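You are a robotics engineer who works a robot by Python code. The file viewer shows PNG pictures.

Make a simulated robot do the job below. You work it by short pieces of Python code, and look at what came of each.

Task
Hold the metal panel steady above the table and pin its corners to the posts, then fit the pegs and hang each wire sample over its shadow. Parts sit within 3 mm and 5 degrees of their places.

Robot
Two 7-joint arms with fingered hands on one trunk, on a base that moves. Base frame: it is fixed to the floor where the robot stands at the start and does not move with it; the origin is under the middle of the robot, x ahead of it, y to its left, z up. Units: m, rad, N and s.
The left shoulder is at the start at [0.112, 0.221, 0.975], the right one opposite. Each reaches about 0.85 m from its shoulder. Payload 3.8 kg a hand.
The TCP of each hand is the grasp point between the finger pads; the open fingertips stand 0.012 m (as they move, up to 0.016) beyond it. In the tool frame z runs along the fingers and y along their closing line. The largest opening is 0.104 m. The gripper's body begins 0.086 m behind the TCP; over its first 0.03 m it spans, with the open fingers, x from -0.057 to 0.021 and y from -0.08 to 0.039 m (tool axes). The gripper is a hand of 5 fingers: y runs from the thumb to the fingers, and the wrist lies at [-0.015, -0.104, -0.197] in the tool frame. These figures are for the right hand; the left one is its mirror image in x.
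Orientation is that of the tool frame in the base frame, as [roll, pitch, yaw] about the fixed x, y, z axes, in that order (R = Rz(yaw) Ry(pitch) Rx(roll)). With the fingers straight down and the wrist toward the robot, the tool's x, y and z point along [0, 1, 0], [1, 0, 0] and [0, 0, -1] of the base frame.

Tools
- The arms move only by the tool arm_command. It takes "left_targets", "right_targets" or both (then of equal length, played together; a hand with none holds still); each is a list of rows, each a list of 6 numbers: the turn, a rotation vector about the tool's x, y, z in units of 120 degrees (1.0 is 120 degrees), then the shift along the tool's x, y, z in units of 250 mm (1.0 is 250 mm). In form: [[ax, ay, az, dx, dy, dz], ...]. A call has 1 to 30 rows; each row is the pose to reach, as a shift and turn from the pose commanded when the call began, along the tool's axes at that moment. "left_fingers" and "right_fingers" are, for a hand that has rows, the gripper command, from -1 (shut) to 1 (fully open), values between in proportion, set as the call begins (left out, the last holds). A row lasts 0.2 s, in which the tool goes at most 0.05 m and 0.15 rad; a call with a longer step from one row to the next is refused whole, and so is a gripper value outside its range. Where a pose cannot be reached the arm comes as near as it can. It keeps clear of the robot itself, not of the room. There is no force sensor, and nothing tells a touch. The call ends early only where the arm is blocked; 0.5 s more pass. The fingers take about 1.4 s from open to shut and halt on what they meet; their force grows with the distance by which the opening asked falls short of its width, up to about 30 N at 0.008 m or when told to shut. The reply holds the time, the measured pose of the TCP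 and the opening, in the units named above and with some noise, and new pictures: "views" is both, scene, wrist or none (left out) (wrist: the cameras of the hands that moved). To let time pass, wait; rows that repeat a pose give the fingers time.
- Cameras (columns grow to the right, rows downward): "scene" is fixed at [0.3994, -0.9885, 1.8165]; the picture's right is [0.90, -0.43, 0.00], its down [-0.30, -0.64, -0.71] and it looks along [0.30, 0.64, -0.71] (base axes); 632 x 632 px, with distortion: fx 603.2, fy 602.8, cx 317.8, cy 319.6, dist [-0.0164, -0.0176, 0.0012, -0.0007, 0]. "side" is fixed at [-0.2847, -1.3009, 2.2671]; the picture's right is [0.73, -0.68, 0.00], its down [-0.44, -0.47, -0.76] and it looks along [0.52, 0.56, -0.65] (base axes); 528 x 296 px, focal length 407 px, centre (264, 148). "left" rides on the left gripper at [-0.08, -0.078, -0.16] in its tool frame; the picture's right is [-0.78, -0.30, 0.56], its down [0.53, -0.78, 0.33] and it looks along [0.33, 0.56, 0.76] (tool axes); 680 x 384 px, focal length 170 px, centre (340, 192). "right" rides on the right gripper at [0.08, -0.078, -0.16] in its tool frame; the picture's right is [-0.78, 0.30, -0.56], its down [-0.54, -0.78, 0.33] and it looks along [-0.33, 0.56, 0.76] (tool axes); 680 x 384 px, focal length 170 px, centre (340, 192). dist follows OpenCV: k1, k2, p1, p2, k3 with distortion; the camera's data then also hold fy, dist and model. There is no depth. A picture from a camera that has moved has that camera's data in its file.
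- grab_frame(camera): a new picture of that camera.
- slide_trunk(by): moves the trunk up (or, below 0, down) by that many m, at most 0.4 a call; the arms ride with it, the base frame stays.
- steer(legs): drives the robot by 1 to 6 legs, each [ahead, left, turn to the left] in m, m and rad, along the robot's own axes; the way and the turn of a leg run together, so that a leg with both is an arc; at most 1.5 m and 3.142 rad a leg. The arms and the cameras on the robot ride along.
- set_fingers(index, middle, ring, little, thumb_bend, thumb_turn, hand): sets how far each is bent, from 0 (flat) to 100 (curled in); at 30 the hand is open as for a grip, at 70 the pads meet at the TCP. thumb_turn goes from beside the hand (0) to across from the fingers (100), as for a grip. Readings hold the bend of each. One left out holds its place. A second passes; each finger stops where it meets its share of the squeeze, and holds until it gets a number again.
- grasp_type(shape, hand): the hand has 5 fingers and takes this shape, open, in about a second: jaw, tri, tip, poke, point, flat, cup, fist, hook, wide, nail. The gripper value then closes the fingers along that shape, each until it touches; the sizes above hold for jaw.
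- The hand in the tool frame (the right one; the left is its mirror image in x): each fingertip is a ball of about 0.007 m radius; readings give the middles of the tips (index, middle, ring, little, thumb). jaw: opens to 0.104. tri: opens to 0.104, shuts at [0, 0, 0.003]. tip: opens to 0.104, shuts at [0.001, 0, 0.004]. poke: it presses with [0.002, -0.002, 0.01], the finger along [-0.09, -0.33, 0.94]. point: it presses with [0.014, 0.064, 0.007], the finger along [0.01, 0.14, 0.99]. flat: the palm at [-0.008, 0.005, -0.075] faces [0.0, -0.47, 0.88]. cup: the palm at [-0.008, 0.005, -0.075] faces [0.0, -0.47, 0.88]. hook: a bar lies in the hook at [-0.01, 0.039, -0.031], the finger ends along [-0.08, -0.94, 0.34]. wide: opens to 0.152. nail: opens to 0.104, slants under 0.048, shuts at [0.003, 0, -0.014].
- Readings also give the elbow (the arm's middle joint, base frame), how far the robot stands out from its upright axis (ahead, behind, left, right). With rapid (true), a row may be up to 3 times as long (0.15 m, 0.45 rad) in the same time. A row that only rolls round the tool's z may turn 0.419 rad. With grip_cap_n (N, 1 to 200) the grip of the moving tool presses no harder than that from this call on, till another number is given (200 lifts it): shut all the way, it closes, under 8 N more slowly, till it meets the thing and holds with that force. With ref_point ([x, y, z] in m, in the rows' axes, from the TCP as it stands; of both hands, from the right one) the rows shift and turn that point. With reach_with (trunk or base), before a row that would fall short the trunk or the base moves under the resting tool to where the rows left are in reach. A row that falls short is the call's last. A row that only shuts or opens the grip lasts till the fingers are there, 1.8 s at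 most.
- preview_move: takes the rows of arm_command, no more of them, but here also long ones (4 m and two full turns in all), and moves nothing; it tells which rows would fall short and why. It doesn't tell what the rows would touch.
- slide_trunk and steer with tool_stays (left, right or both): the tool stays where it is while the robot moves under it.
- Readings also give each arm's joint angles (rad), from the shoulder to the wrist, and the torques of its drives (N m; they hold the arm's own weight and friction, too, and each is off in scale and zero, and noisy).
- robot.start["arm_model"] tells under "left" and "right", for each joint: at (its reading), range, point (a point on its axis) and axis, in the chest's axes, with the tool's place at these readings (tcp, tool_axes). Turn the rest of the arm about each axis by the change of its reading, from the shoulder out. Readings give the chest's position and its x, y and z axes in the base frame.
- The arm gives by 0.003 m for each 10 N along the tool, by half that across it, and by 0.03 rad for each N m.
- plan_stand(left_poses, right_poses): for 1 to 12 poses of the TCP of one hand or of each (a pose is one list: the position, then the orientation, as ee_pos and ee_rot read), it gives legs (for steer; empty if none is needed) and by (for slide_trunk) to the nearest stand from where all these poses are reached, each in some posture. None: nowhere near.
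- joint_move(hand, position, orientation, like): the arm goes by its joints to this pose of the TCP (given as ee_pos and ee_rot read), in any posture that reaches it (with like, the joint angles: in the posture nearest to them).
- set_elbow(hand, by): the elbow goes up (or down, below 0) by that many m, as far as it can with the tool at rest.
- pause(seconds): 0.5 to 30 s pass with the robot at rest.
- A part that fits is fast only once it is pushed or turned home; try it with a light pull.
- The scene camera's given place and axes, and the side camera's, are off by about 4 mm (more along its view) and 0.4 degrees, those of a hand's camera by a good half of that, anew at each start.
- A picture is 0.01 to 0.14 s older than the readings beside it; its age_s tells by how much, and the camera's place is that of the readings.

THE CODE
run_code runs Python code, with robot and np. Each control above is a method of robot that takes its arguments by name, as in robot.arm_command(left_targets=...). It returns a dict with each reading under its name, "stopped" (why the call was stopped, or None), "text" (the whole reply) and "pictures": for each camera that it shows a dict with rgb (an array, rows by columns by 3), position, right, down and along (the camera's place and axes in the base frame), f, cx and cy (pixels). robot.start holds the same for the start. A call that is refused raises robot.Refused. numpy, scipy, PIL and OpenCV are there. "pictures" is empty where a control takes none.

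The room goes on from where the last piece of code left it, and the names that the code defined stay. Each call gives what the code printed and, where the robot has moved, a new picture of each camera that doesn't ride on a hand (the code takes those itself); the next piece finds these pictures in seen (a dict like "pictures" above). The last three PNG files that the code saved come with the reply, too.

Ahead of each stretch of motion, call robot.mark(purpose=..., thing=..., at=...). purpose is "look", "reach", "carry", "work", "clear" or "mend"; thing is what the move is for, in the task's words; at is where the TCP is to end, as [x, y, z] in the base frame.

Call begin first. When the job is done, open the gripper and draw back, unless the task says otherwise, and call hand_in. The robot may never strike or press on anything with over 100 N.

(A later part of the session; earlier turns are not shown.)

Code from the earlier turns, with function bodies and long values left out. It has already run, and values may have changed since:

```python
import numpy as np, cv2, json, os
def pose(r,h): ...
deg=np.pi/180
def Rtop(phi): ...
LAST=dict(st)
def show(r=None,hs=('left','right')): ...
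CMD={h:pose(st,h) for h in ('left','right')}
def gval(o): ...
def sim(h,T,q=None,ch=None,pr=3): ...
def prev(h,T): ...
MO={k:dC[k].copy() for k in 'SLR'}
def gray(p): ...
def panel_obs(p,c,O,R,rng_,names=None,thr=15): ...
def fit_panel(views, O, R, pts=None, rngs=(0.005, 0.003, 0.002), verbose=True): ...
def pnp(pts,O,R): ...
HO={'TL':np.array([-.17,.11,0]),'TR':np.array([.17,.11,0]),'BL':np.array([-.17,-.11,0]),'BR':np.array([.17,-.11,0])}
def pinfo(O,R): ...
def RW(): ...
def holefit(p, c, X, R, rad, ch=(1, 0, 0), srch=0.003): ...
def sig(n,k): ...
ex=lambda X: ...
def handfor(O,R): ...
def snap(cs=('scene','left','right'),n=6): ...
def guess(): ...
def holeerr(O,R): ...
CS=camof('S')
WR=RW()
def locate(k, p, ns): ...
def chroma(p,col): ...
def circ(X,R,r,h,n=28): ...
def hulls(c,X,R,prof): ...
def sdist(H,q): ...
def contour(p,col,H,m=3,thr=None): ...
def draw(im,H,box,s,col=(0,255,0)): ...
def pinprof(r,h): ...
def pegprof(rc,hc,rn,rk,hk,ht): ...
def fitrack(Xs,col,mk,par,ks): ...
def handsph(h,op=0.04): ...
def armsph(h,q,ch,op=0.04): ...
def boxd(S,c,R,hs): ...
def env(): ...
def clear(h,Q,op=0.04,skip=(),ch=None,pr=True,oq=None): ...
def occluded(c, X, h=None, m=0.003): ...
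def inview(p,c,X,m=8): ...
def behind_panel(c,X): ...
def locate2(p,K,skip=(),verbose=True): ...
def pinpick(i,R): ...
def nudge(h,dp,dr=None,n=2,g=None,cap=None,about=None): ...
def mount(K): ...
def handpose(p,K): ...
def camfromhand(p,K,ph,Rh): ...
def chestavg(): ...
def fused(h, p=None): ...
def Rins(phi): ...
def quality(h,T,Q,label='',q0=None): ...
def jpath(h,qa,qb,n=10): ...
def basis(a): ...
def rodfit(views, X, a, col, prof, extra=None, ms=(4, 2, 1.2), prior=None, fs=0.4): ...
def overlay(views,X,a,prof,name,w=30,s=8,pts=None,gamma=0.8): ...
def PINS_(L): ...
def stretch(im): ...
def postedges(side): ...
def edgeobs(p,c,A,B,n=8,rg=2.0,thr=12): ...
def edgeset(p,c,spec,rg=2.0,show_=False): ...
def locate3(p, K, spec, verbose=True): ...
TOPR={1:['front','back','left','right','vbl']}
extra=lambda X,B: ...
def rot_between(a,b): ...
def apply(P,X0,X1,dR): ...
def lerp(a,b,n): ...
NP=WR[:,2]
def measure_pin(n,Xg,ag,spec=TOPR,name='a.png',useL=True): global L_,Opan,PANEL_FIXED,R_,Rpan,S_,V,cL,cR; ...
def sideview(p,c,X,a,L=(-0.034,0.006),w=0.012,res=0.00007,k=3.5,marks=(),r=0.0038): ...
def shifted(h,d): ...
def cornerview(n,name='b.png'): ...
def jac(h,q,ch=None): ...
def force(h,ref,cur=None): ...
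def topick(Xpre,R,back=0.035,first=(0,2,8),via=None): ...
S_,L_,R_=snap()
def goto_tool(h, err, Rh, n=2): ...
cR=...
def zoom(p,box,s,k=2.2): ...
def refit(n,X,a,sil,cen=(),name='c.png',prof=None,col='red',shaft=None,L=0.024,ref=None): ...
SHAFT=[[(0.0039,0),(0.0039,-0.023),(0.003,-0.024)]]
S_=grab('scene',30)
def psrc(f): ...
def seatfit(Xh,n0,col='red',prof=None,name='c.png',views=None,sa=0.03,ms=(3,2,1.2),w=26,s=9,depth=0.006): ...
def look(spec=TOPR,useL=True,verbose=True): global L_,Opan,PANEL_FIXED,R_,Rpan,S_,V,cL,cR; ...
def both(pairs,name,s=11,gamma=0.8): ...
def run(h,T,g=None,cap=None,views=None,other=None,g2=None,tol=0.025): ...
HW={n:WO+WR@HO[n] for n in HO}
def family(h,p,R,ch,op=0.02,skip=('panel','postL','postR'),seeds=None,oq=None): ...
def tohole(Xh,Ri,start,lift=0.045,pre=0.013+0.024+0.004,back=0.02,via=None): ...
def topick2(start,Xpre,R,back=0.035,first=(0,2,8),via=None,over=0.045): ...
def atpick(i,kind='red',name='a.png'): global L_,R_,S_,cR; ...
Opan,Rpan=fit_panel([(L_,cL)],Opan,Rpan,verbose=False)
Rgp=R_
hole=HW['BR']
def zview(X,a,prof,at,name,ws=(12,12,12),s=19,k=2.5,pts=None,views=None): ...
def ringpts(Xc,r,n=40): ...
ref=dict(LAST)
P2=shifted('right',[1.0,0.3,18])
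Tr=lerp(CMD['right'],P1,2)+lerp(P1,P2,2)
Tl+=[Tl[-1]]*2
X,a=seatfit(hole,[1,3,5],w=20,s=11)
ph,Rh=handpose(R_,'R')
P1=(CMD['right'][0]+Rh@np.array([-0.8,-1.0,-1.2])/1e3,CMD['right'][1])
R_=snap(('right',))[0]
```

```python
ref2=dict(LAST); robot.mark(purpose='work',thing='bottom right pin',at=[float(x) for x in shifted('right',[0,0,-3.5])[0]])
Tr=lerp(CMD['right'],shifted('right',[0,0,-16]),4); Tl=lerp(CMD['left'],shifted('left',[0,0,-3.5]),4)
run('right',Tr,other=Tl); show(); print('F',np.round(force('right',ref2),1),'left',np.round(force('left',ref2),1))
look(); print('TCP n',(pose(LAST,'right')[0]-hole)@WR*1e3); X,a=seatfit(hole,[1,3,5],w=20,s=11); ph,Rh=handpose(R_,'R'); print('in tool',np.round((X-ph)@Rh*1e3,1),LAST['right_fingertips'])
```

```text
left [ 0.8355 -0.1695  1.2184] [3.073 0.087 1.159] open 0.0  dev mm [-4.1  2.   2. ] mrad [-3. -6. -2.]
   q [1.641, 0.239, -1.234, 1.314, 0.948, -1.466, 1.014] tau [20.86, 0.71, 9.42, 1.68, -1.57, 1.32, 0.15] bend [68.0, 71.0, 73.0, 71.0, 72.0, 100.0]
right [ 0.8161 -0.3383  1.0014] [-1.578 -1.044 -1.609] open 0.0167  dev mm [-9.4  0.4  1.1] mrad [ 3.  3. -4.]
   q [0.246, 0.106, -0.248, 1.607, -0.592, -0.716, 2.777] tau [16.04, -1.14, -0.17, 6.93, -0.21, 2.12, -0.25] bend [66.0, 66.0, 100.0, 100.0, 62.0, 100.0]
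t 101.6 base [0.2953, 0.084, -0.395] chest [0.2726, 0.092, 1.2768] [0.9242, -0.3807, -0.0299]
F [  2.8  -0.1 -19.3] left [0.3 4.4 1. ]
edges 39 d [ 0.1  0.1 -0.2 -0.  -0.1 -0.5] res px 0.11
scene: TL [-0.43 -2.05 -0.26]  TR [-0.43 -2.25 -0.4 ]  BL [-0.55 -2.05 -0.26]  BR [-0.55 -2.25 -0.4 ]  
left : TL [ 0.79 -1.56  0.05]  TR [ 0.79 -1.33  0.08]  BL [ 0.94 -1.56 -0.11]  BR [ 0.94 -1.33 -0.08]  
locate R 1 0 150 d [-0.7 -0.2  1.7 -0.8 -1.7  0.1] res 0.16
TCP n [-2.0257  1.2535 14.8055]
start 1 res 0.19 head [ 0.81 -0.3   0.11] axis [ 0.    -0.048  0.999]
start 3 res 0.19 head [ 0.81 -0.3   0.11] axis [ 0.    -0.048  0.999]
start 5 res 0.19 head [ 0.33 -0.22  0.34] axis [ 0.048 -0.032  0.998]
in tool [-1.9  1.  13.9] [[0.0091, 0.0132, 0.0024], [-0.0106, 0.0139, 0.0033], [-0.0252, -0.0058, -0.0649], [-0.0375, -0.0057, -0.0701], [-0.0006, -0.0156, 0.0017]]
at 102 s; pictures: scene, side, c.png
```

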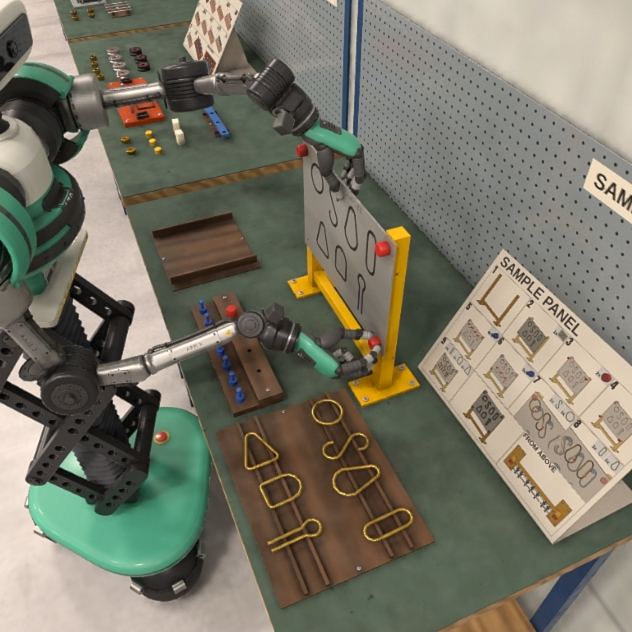

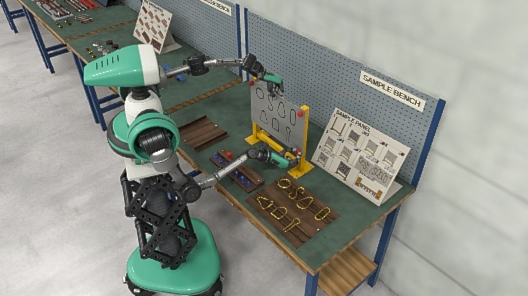

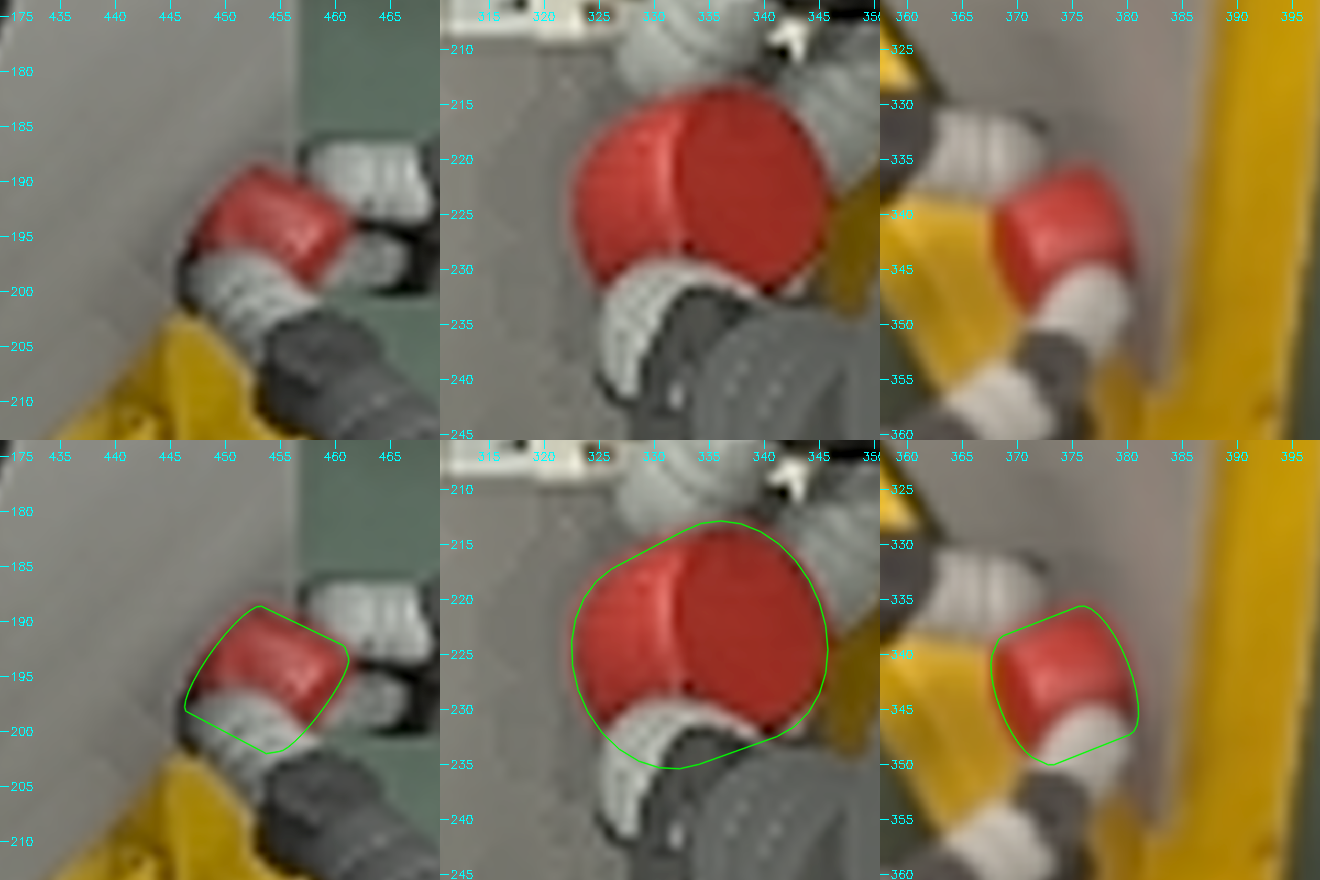

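```python
robot.mark(purpose='work',thing='bottom right pin (light pull)',at=[float(x) for x in shifted('right',[0,0,15])[0]])
Tr=lerp(CMD['right'],shifted('right',[0,0,15]),4); Tl=lerp(CMD['left'],shifted('left',[0,0,4]),4)
run('right',Tr,other=Tl); show(); print('F',np.round(force('right',ref2),1),'left',np.round(force('left',ref2),1))
look(); print('TCP n',(pose(LAST,'right')[0]-hole)@WR*1e3); X,a=seatfit(hole,[0,2],w=20,s=11); ph,Rh=handpose(R_,'R'); print('in tool',np.round((X-ph)@Rh*1e3,1))
```

```text
left [ 0.8358 -0.1696  1.2182] [3.076 0.085 1.161] open 0.0  dev mm [0.2 1.8 1.8] mrad [ 0. -4. -0.]
   q [1.641, 0.241, -1.232, 1.33, 0.948, -1.475, 1.023] tau [19.33, 1.98, 8.36, 0.12, -1.86, 1.01, 0.04] bend [69.0, 71.0, 73.0, 71.0, 72.0, 100.0]
right [ 0.8127 -0.3382  1.0004] [-1.575 -1.044 -1.611] open 0.0138  dev mm [ 2.2 -0.1  0.1] mrad [ 3.  2. -3.]
   q [0.225, 0.112, -0.243, 1.634, -0.585, -0.714, 2.768] tau [10.31, 0.35, 1.65, 6.22, -0.67, 0.28, -0.09] bend [65.0, 65.0, 100.0, 100.0, 63.0, 100.0]
t 102.9 base [0.2957, 0.0839, -0.394] chest [0.2761, 0.0916, 1.2789] [0.9244, -0.3799, -0.033]
F [ 1.2 -0.9  0.6] left [-0.3  1.6 -1.9]
edges 38 d [-0.1 -0.1 -0.3 -0.1  0.2 -0.5] res px 0.09
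scene: TL [-0.45 -2.06 -0.27]  TR [-0.45 -2.29 -0.4 ]  BL [-0.59 -2.06 -0.28]  BR [-0.59 -2.29 -0.42]  
left : TL [ 0.63 -1.52  0.08]  TR [ 0.63 -1.2   0.21]  BL [ 0.84 -1.52 -0.12]  BR [ 0.84 -1.19  0.01]  
locate R 0 0 153 d [ 0.2 -1.7  0.1 -0.2 -2.7 -0.4] res 0.17
TCP n [-1.9881  0.2535 18.2068]
start 0 res 0.16 head [ 0.23 -0.21  0.23] axis [ 0.034 -0.031  0.999]
start 2 res 0.16 head [ 0.23 -0.21  0.23] axis [ 0.034 -0.031  0.999]
in tool [-1.5  1.5 16.2]
at 103 s; pictures: scene, side, c.png
```

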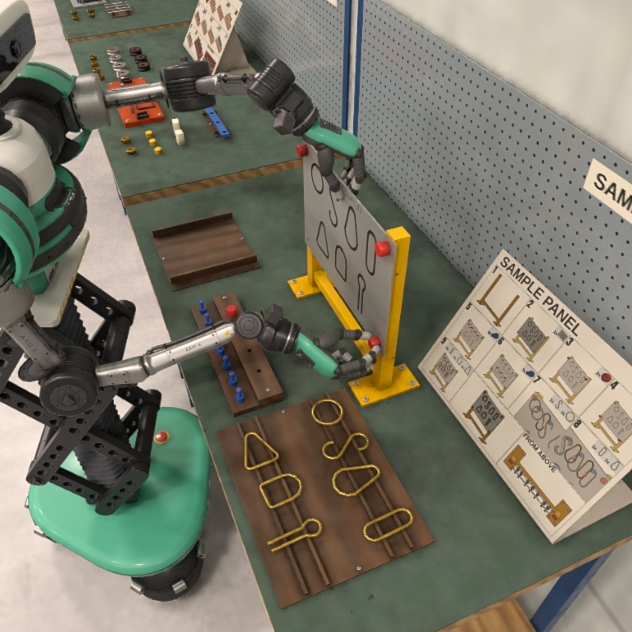

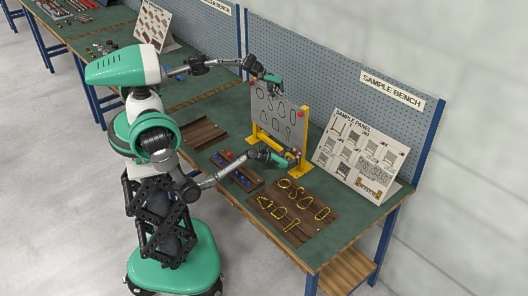

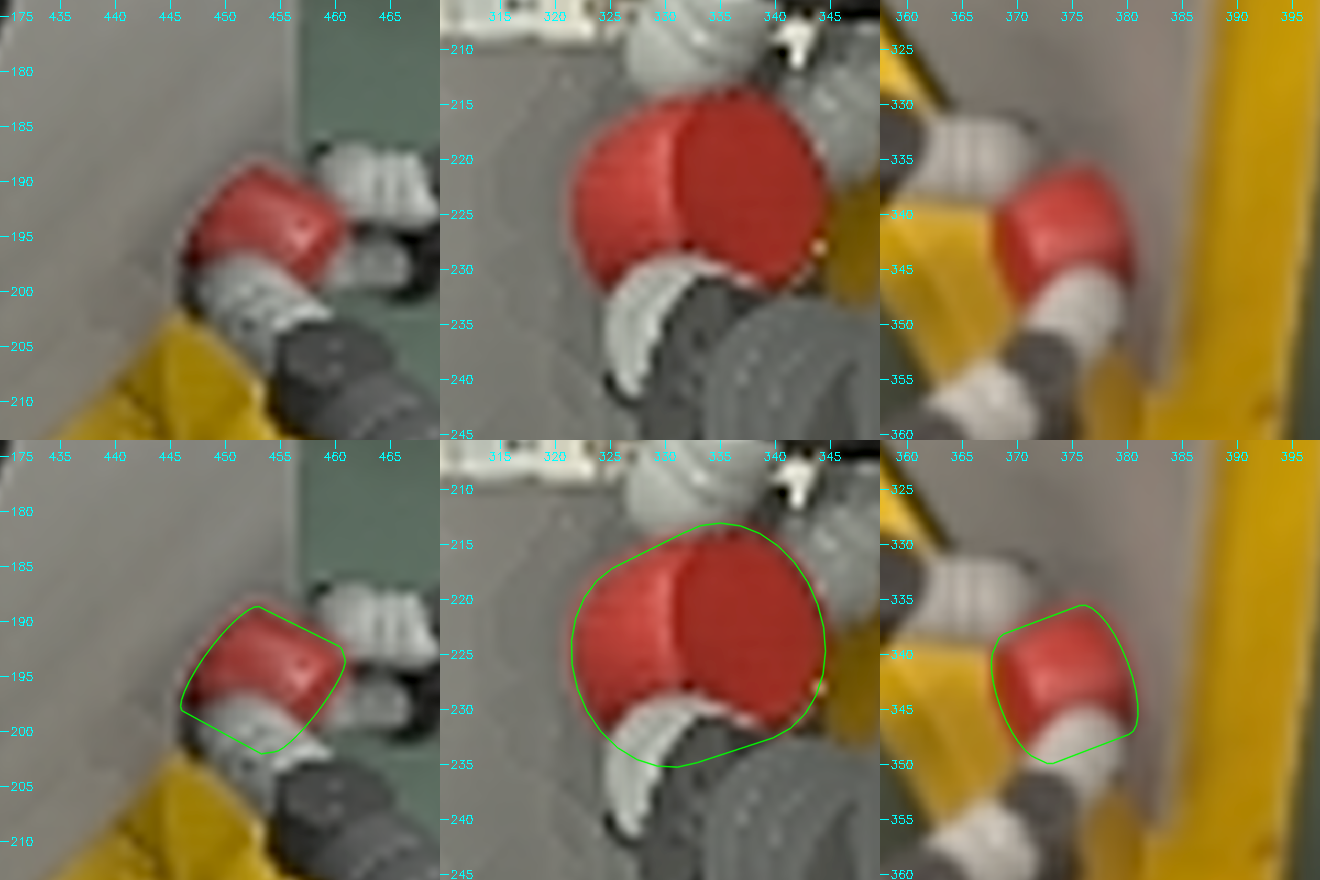

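```python
PININ=['TR','TL','BR']
Rk_=Rtop(110*deg); pk=pinpick(0,Rk_)
T=topick2(CMD['right'],pk+[0,0,0.006],Rk_,first=(2,5,11),back=0.03); Q=sim('right',T,pr=0); quality('right',T,Q); clear('right',Q[4:],0.04,('pin0','rack'))
prev('right',T)
robot.mark(purpose='reach',thing='bottom left pin',at=[float(x) for x in pk])
run('right',T,g=gval(0.04)); show()
e1,e2,Rh=atpick(0)
cL=locate3(L_,'L',TOPR); seatfit(HW['BR'],[0,1.5],views=[(L_,cL,1),(S_,CS,0.8)],name='b.png',w=18,s=10)
```

```text
n 28 end [ 0.93  0.67 -1.46  2.09  0.51 -1.08  0.82] margin 0.23 maxdq 0.15 travel 8.3 min|j6| 0.58 err 0.0000 elbow [ 0.35 -0.35  1.13]
clear mm: peg1 12@23, NBR 21@0, rack2 23@23, peg2 27@23, belly 31@0, panel 35@0
every row is in reach
right fingertips at the last pose, as now bent (base frame): [[0.649, -0.025, 0.904], [0.656, -0.042, 0.904], [0.644, -0.063, 0.973], [0.646, -0.075, 0.978], [0.624, -0.043, 0.906]]
left [ 0.8353 -0.1695  1.2181] [3.076 0.085 1.161] open 0.0  dev mm [-0.3  1.9  1.7] mrad [ 0. -4. -0.]
   q [1.653, 0.246, -1.255, 1.33, 0.965, -1.463, 1.031] tau [17.86, -0.1, 7.8, 1.34, -0.8, 0.73, 0.06] bend [68.0, 71.0, 73.0, 71.0, 71.0, 100.0]
right [ 0.6404 -0.0391  0.9082] [3.14  0.003 1.886] open 0.0409  dev mm [ 0.7 -0.8  0.2] mrad [-2. -2.  4.]
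   q [0.88, 0.665, -1.407, 2.094, 0.503, -1.094, 0.771] tau [10.58, 0.07, 6.3, 3.59, -0.48, 0.55, -0.07] bend [55.0, 55.0, 95.0, 96.0, 53.0, 100.0]
t 108.8 base [0.2955, 0.084, -0.395] chest [0.2774, 0.0916, 1.2785] [0.9243, -0.3803, -0.0322]
locate R 2 7 0 d [-1.3  5.7  1.1 -0.7  1.8  0.7] res 0.23
part in tool (cam) [ 1.6  1.2 19.3]  (fused) [ 0.5  0.3 20.3] tilt [-0.005  0.003 -1.   ]
edges 39 d [-0.2  0.7  0.2  0.3 -0.  -0.2] res px 0.08
start 0 res 0.21 head [ 0.19 -0.01  0.46] axis [ 0.026 -0.001  1.   ]
start 1.5 res 0.21 head [ 0.19 -0.01  0.46] axis [ 0.026 -0.001  1.   ]
at 109 s; pictures: scene, side, a.png, b.png
```

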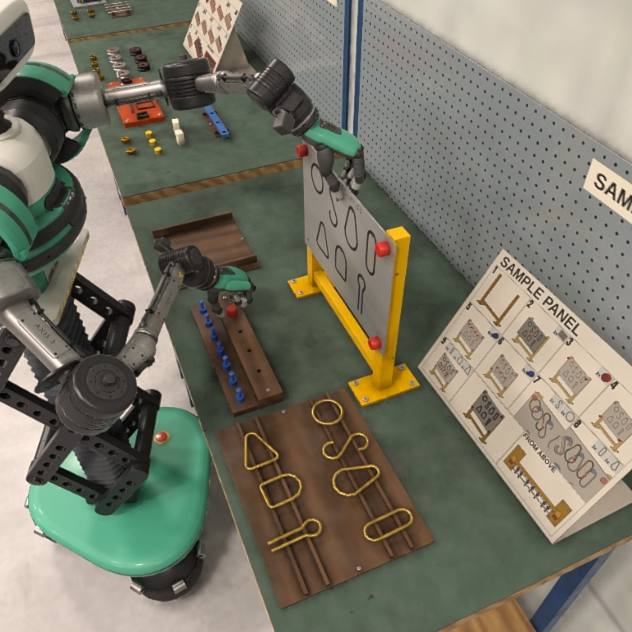

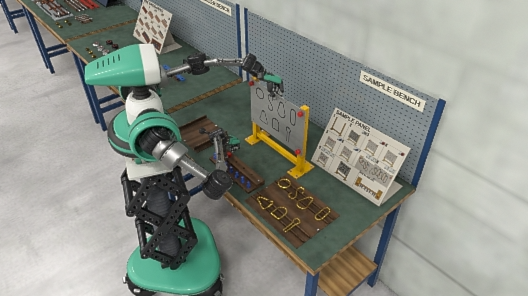

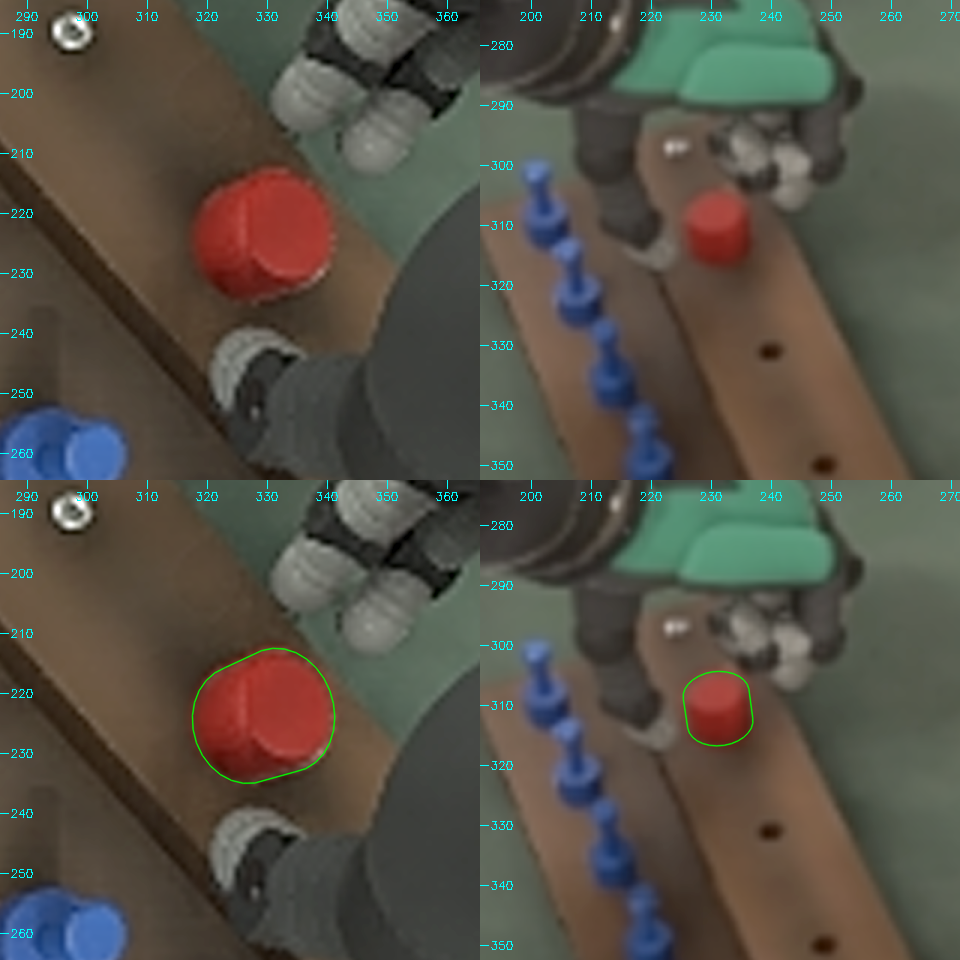

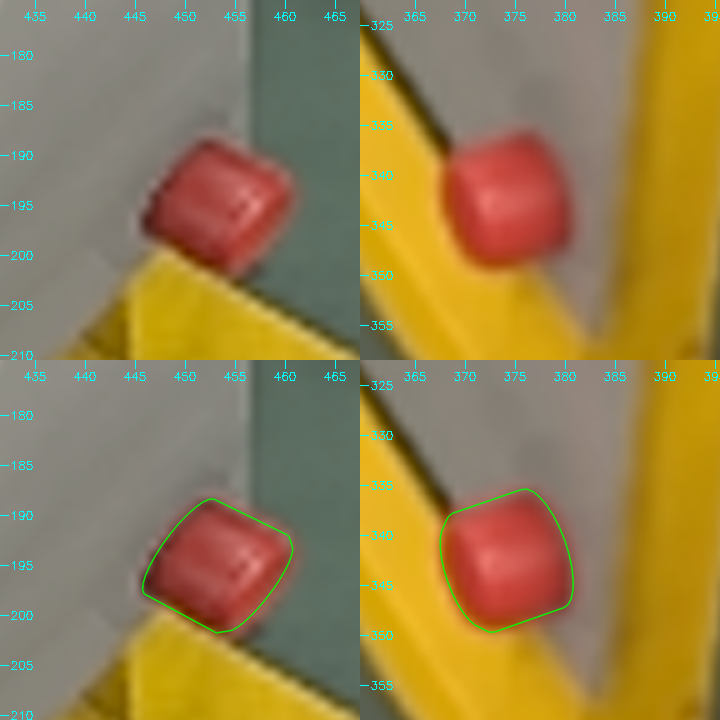

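```python
goto_tool('right',np.array([1.5,0,5.3])/1e3,Rh,2); run('right',[CMD['right']],g=gval(0.011)); show(hs=('right',)); print(LAST['right_fingertips'])
e1,e2,Rh=atpick(0); Rgp2=R_
```

```text
right [ 0.6392 -0.037   0.903 ] [3.14  0.003 1.886] open 0.0158  dev mm [-0.  -0.1  0.3] mrad [-2. -2.  4.]
   q [0.869, 0.663, -1.412, 2.089, 0.487, -1.087, 0.777] tau [10.84, 0.38, 6.33, 3.73, -0.5, 0.48, -0.05] bend [65.0, 66.0, 98.0, 100.0, 62.0, 100.0]
t 111.0 base [0.2955, 0.084, -0.395] chest [0.2776, 0.0921, 1.2785] [0.9243, -0.3803, -0.0323]
[[0.0096, 0.0139, 0.0039], [-0.0112, 0.0127, 0.003], [-0.0248, -0.007, -0.0599], [-0.0357, -0.0088, -0.0666], [-0.0001, -0.0154, 0.0018]]
locate R 2 5 0 d [-0.9  0.6 -0.6 -1.4  1.1 -1.3] res 0.25
part in tool (cam) [-0.8  2.  14.6]  (fused) [-0.9  0.4 15. ] tilt [-0.003  0.003 -1.   ]
at 111 s; pictures: scene, side, a.png
```

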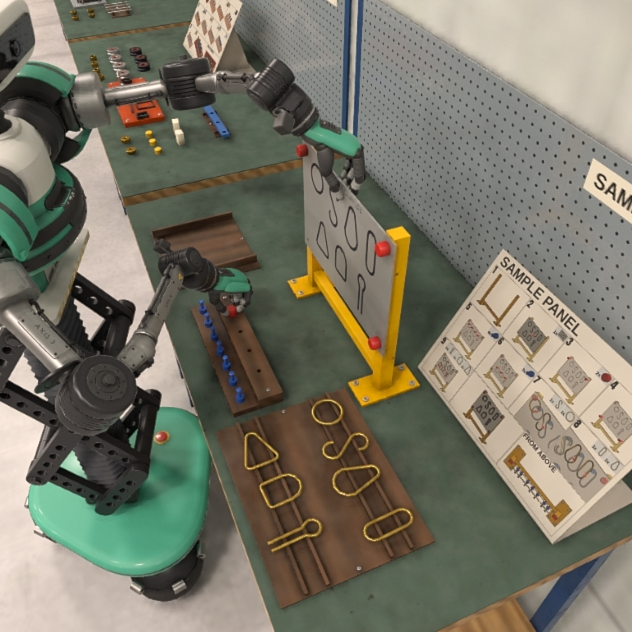

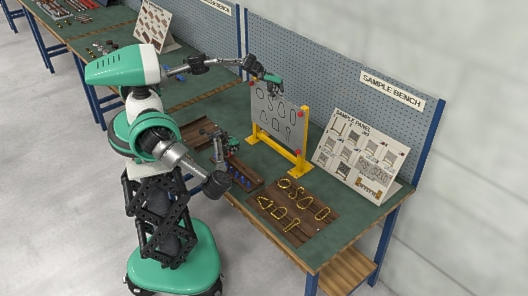

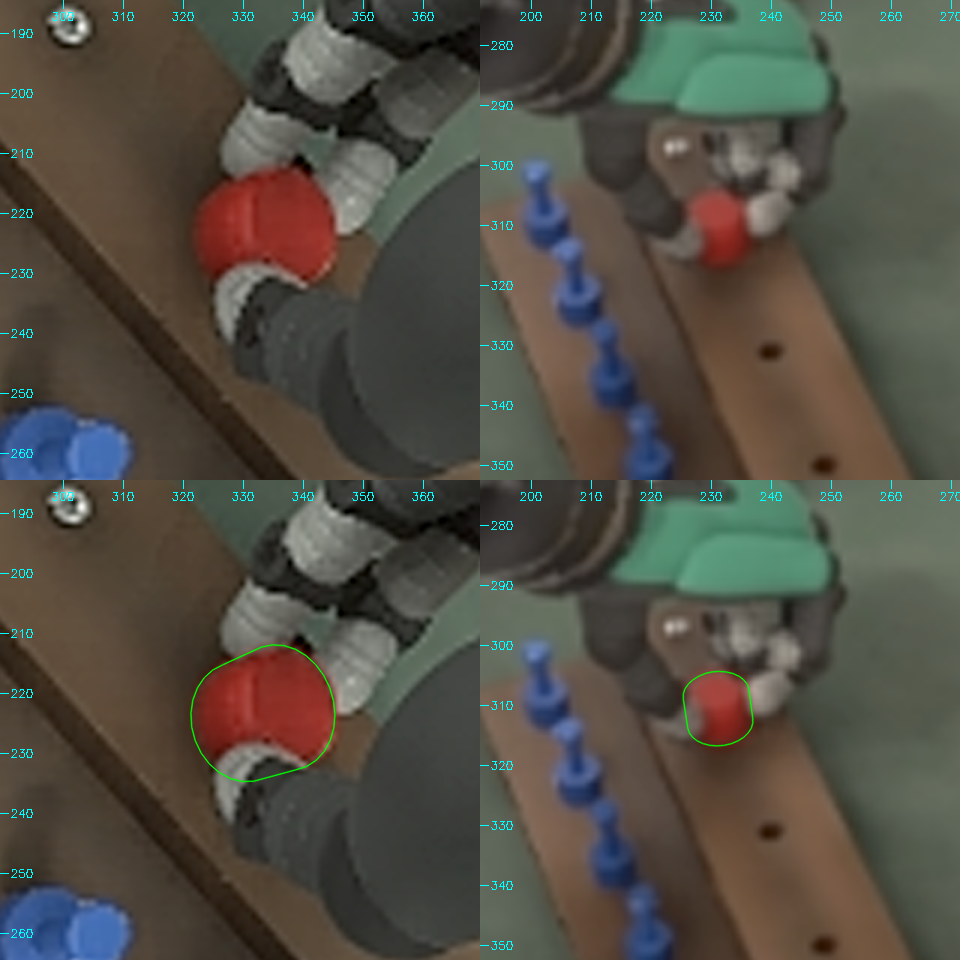

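```python
PINLEFT=set()
Ri=Rins(215*deg); hole=HW['BL']; it=np.array([-0.9,1.3,14.7])/1e3
T=tohole(hole+WR@[0.0003,-0.0010,0]-Ri[:,:2]@it[:2],Ri,CMD['right'],pre=0.0147+0.024+0.006); Q=sim('right',T,pr=0); quality('right',T,Q); clear('right',Q[2:],0.02); prev('right',T)
robot.mark(purpose='carry',thing='bottom left pin',at=[float(x) for x in T[-1][0]])
run('right',T); show(); ph,Rh=fused('right')
X,a=measure_pin('BL',ph+Rh@it,-Rh[:,2]); zview(X,a,SHAFT,X-a*0.02,'b.png',pts=ringpts(Opan+Rpan@HO['BL'],0.0042)); print('fused head',np.round((ph+Rh@it-hole)@WR*1e3,1))
```

```text
n 22 end [ 1.4   0.44 -1.97  1.83 -0.31 -0.55 -0.3 ] margin 0.35 maxdq 0.07 travel 4.6 min|j6| 0.55 err 0.0000 elbow [ 0.44 -0.32  1.21]
clear mm: rack 26@0, peg1 27@0, panel 33@19, postL 36@19, belly 38@5, peg2 41@0
every row is in reach
right fingertips at the last pose, as now bent (base frame): [[0.804, 0.004, 0.983], [0.804, 0.016, 1.002], [0.74, 0.01, 1.024], [0.734, 0.016, 1.033], [0.801, -0.014, 1.008]]
left [ 0.836  -0.1695  1.219 ] [3.076 0.085 1.162] open 0.0002  dev mm [0.4 1.9 2.6] mrad [ 0. -4.  1.]
   q [1.656, 0.246, -1.253, 1.328, 0.965, -1.464, 1.031] tau [19.18, -0.01, 8.54, 1.15, -1.17, 1.14, 0.03] bend [68.0, 71.0, 73.0, 71.0, 71.0, 100.0]
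right [ 0.799  -0.0025  0.9993] [-1.576  0.958 -1.612] open 0.0157  dev mm [-0.8 -1.2  0.1] mrad [-2.  3.  4.]
   q [1.419, 0.44, -1.984, 1.826, -0.314, -0.543, -0.278] tau [13.88, -0.11, 7.62, 1.34, -0.48, -0.34, -0.04] bend [64.0, 66.0, 100.0, 100.0, 62.0, 100.0]
t 115.9 base [0.2955, 0.0839, -0.395] chest [0.2762, 0.0918, 1.2777] [0.9243, -0.3804, -0.0327]
edges 39 d [ 0.3 -0.6 -0.3 -0.6 -0.2 -0.3] res px 0.07
scene: TL [-0.37 -2.06 -0.23]  TR [-0.37 -2.28 -0.33]  BL [-0.51 -2.06 -0.24]  BR [-0.51 -2.28 -0.34]  
left : TL [ 0.46 -1.34  0.19]  TR [ 0.46 -1.17  0.38]  BL [ 0.57 -1.34  0.15]  BR [ 0.57 -1.17  0.34]  
locate R 2 0 134 d [-0.5 -1.1 -0.  -4.1  0.7 -2. ] res 0.16
res 0.27 in tool [-0.1  0.9 14.4] [-0.003  -0.0889  0.996 ] head [ 6.42 -2.23 29.15] axis [-0.069  -0.0512  0.9963] tip [ 8.08 -1.01  5.24]
fused head [ 1.8 -0.7 30.6]
at 116 s; pictures: scene, side, a.png, b.png
```

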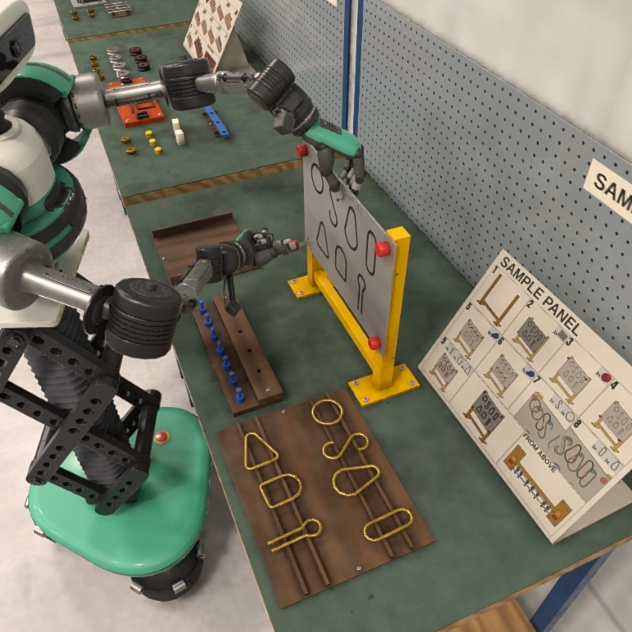

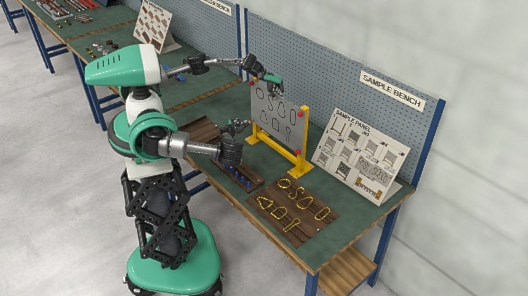

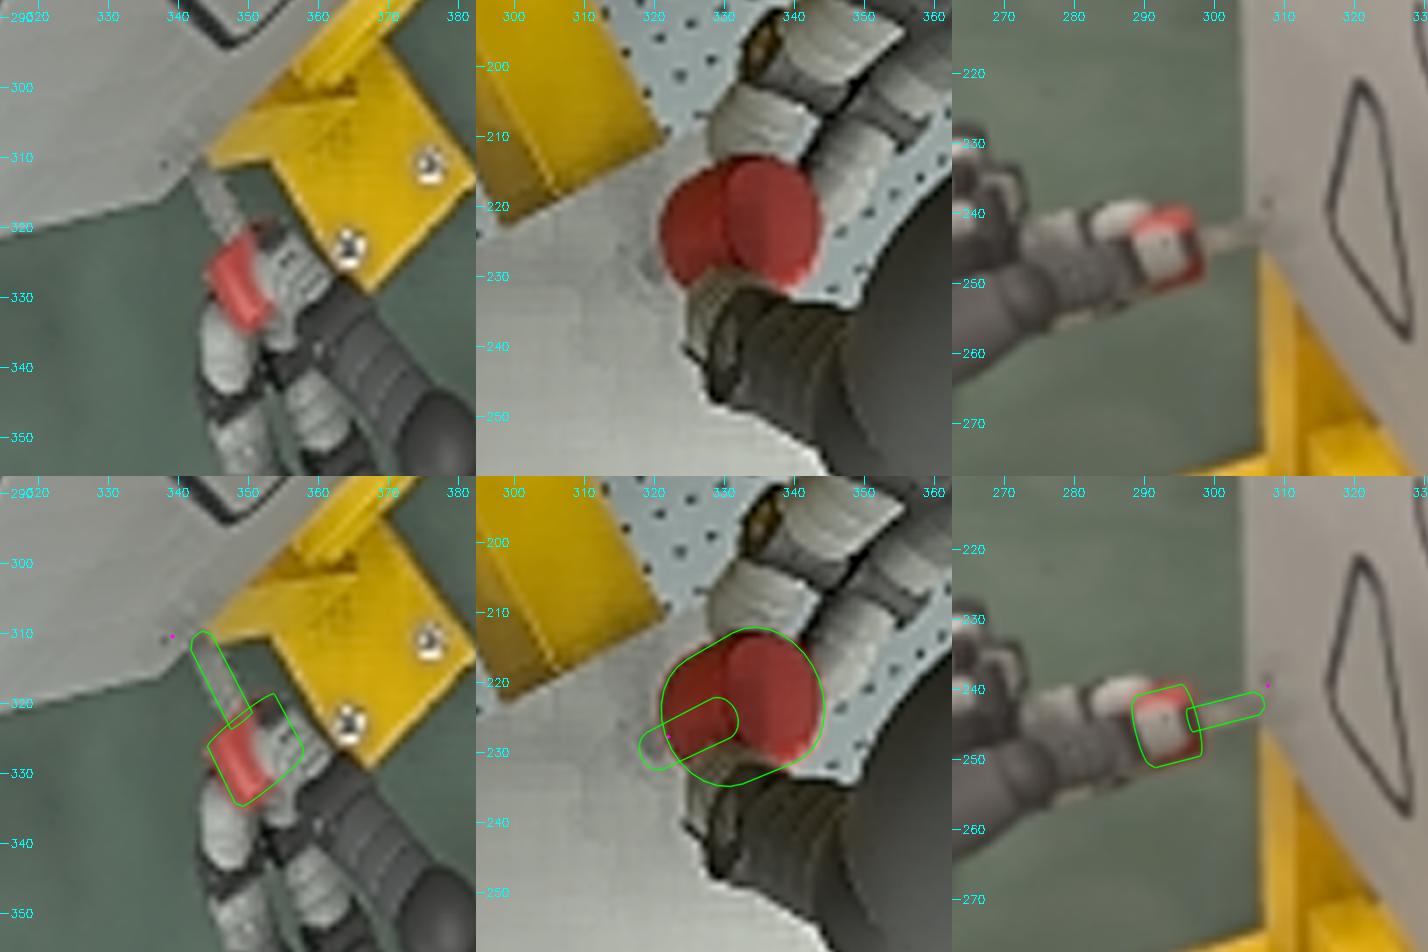

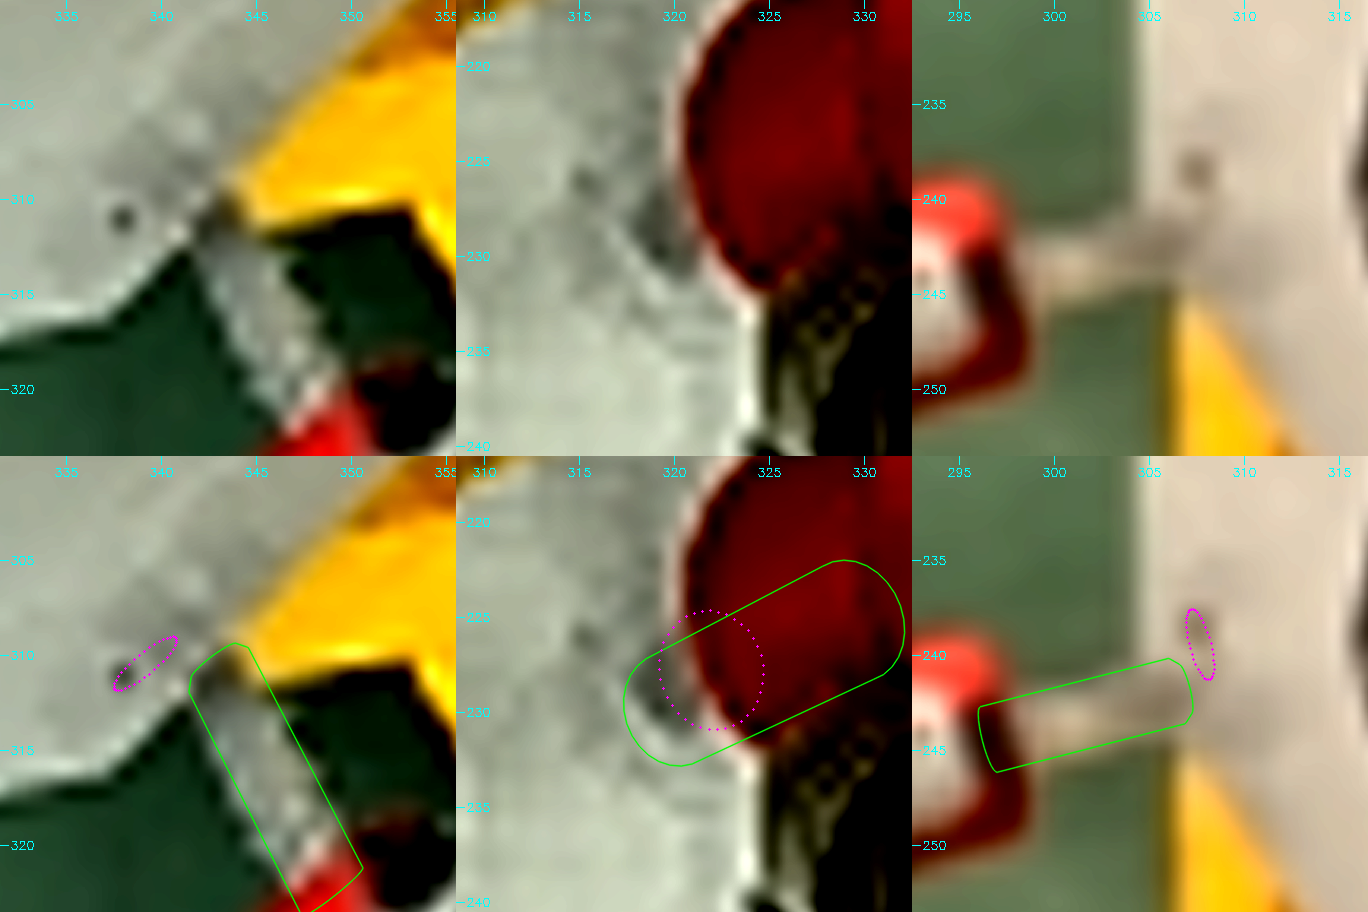

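```python
run('right',lerp(CMD['right'],shifted('right',[-6.8,0.6,-1]),3)); show(hs=('right',))
MO0={k:v.copy() for k,v in MO.items()}; print(MO)
X,a=measure_pin('BL',X+WR@[-0.0068,0.0006,-0.001],a); zview(X,a,SHAFT,X-a*0.02,'b.png',pts=ringpts(Opan+Rpan@HO['BL'],0.0042))
```

```text
right [0.8011 0.0037 1.0006] [-1.577  0.959 -1.613] open 0.0157  dev mm [-0.  -1.8  0.8] mrad [-1.  4.  3.]
   q [1.421, 0.417, -1.983, 1.819, -0.298, -0.555, -0.284] tau [14.43, -0.47, 7.76, 0.85, -0.6, -0.22, -0.02] bend [64.0, 66.0, 100.0, 100.0, 62.0, 100.0]
t 116.7 base [0.2955, 0.084, -0.395] chest [0.2763, 0.0919, 1.2777] [0.9243, -0.3804, -0.0327]
{'S': array([ 0.0028, -0.0016,  0.002 ,  0.0004, -0.0024,  0.0044]), 'L': array([ 0.0038, -0.0007, -0.0008,  0.0002,  0.0004,  0.0001]), 'R': array([-0.0002, -0.003 ,  0.0039,  0.0021, -0.0001, -0.0004]), 'D': array([-0., -0.,  0.,  0.,  0., -0.])}
edges 38 d [ 0.3 -0.3 -0.  -0.3 -0.3 -0.1] res px 0.12
scene: TL [-0.39 -2.07 -0.24]  TR [-0.39 -2.27 -0.34]  BL [-0.52 -2.07 -0.24]  BR [-0.52 -2.27 -0.33]  
left : TL [ 0.56 -1.38  0.24]  TR [ 0.56 -1.26  0.28]  BL [ 0.64 -1.38  0.28]  BR [ 0.64 -1.26  0.32]  
locate R 2 0 109 d [ 0.  -0.6  0.3 -2.8 -0.5 -2.2] res 0.14
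res 0.24 in tool [-1.4  2.5 15.2] [-0.1857  0.0988  0.9776] head [-3.41 -1.51 27.38] axis [ 0.1879 -0.0911  0.978 ] tip [-7.92  0.68  3.91]
at 117 s; pictures: scene, side, a.png, b.png
```

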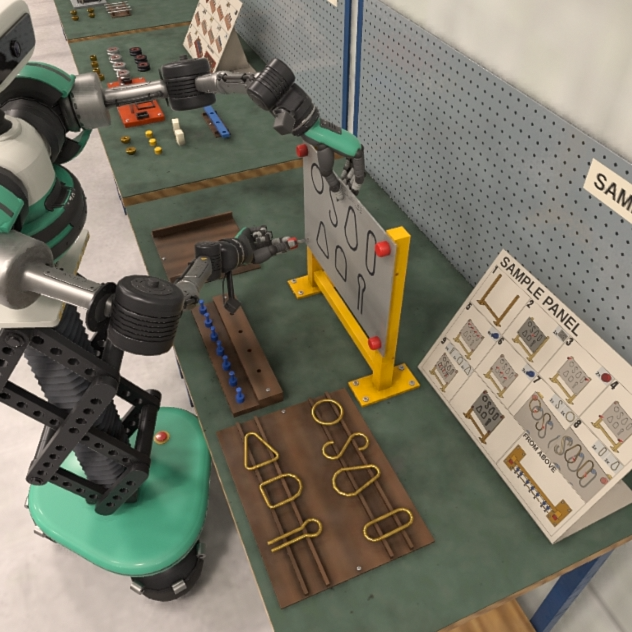

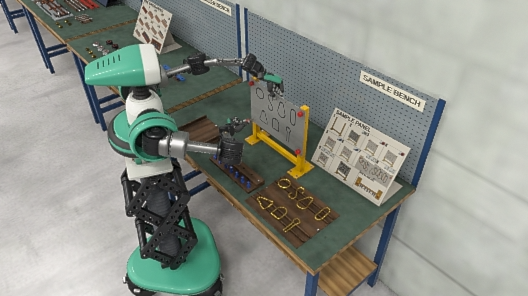

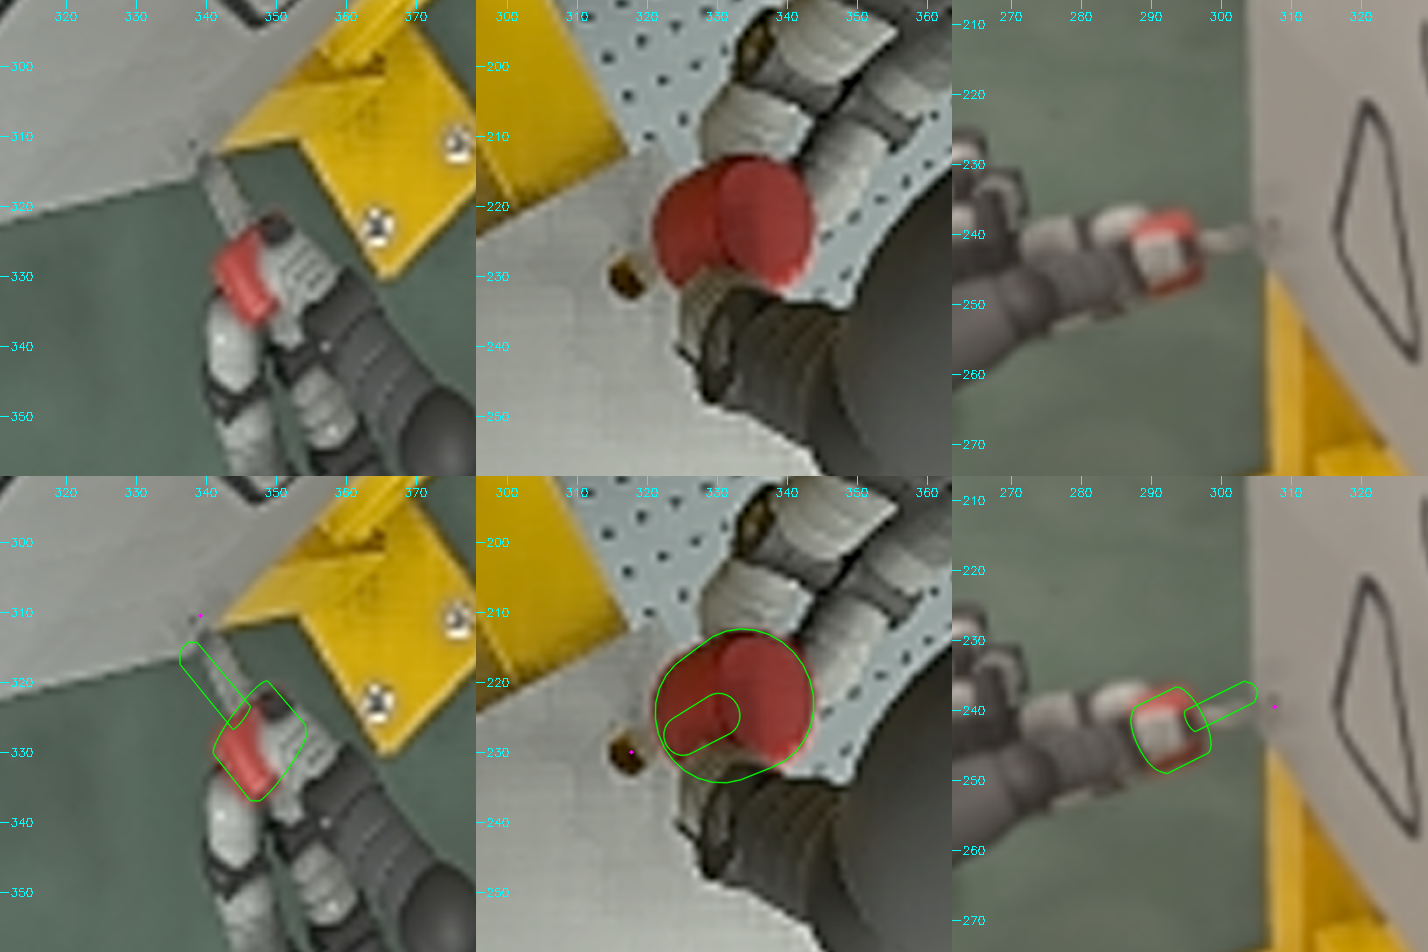

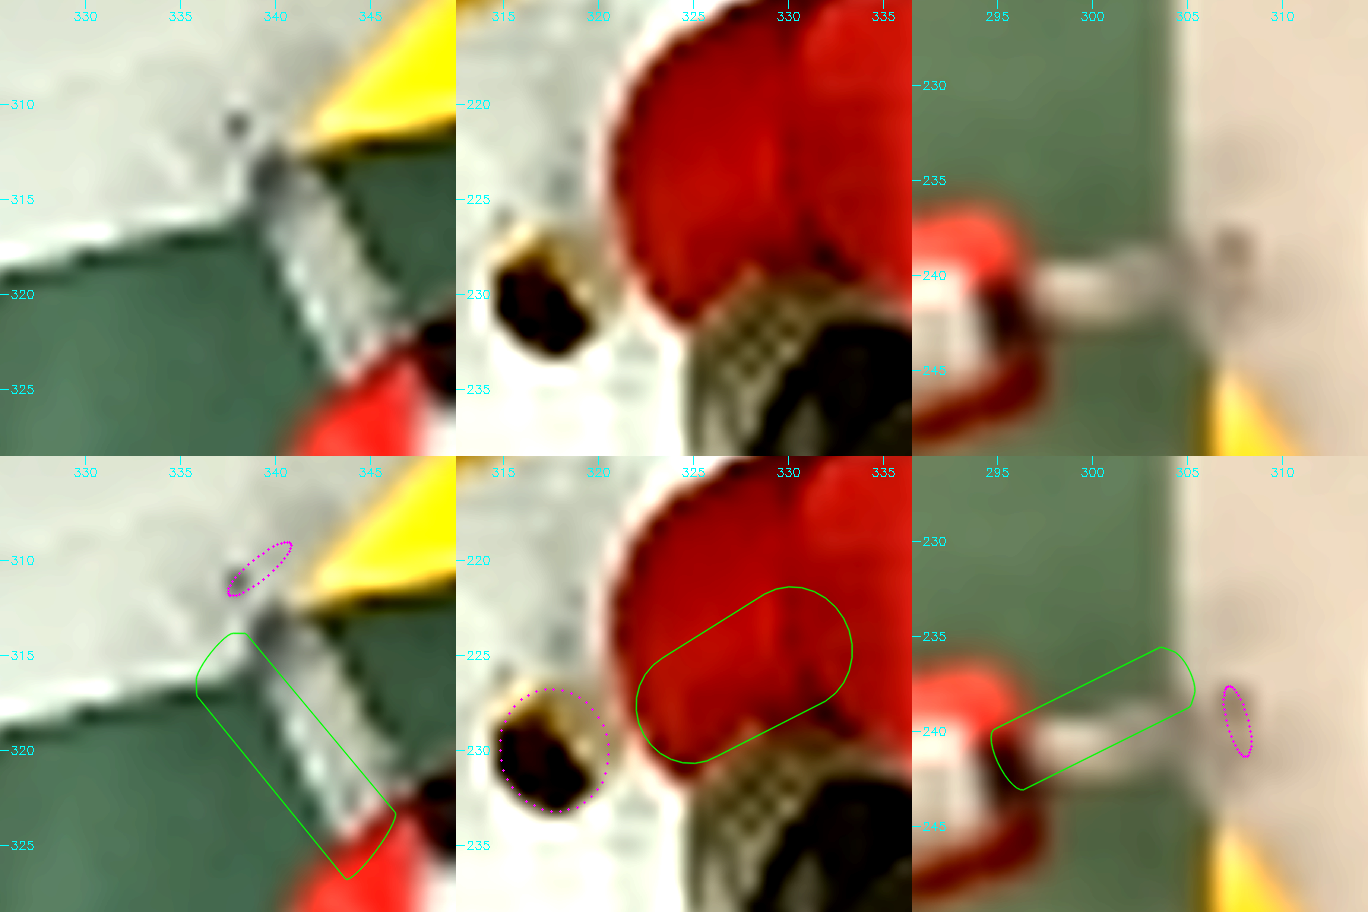

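```python
X0_=hole+WR@[-0.001,-0.0015,0.028]
sil=[(cL,[(339.6,316.2),(341.2,320),(342.9,323.5),(342.4,314),(344.2,317.5),(345.7,320.3)]),(CS,[(298,238.9),(302,238.4),(298,242.4),(302,241.9)]),(cR,[(317.8,228.3),(318.7,230.2),(320,231.3)])]
X,a=refit('BL',X0_,NP,sil); zview(X,a,SHAFT,X-a*0.02,'b.png',pts=ringpts(Opan+Rpan@HO['BL'],0.0042))
```

```text
res 0.29 in tool [-0.   1.4 14.4] [-0.0199 -0.022   0.9996] head [-1.72 -1.94 28.17] axis [-0.0062 -0.0247  0.9997] tip [-1.57 -1.35  4.18]
[-0.6 -0.2 -0.   0.2  0.  -0.   0.7  0.1 -0.9 -0.3  0.2 -0.1 -0.1]
at 117 s; pictures: c.png, b.png
```

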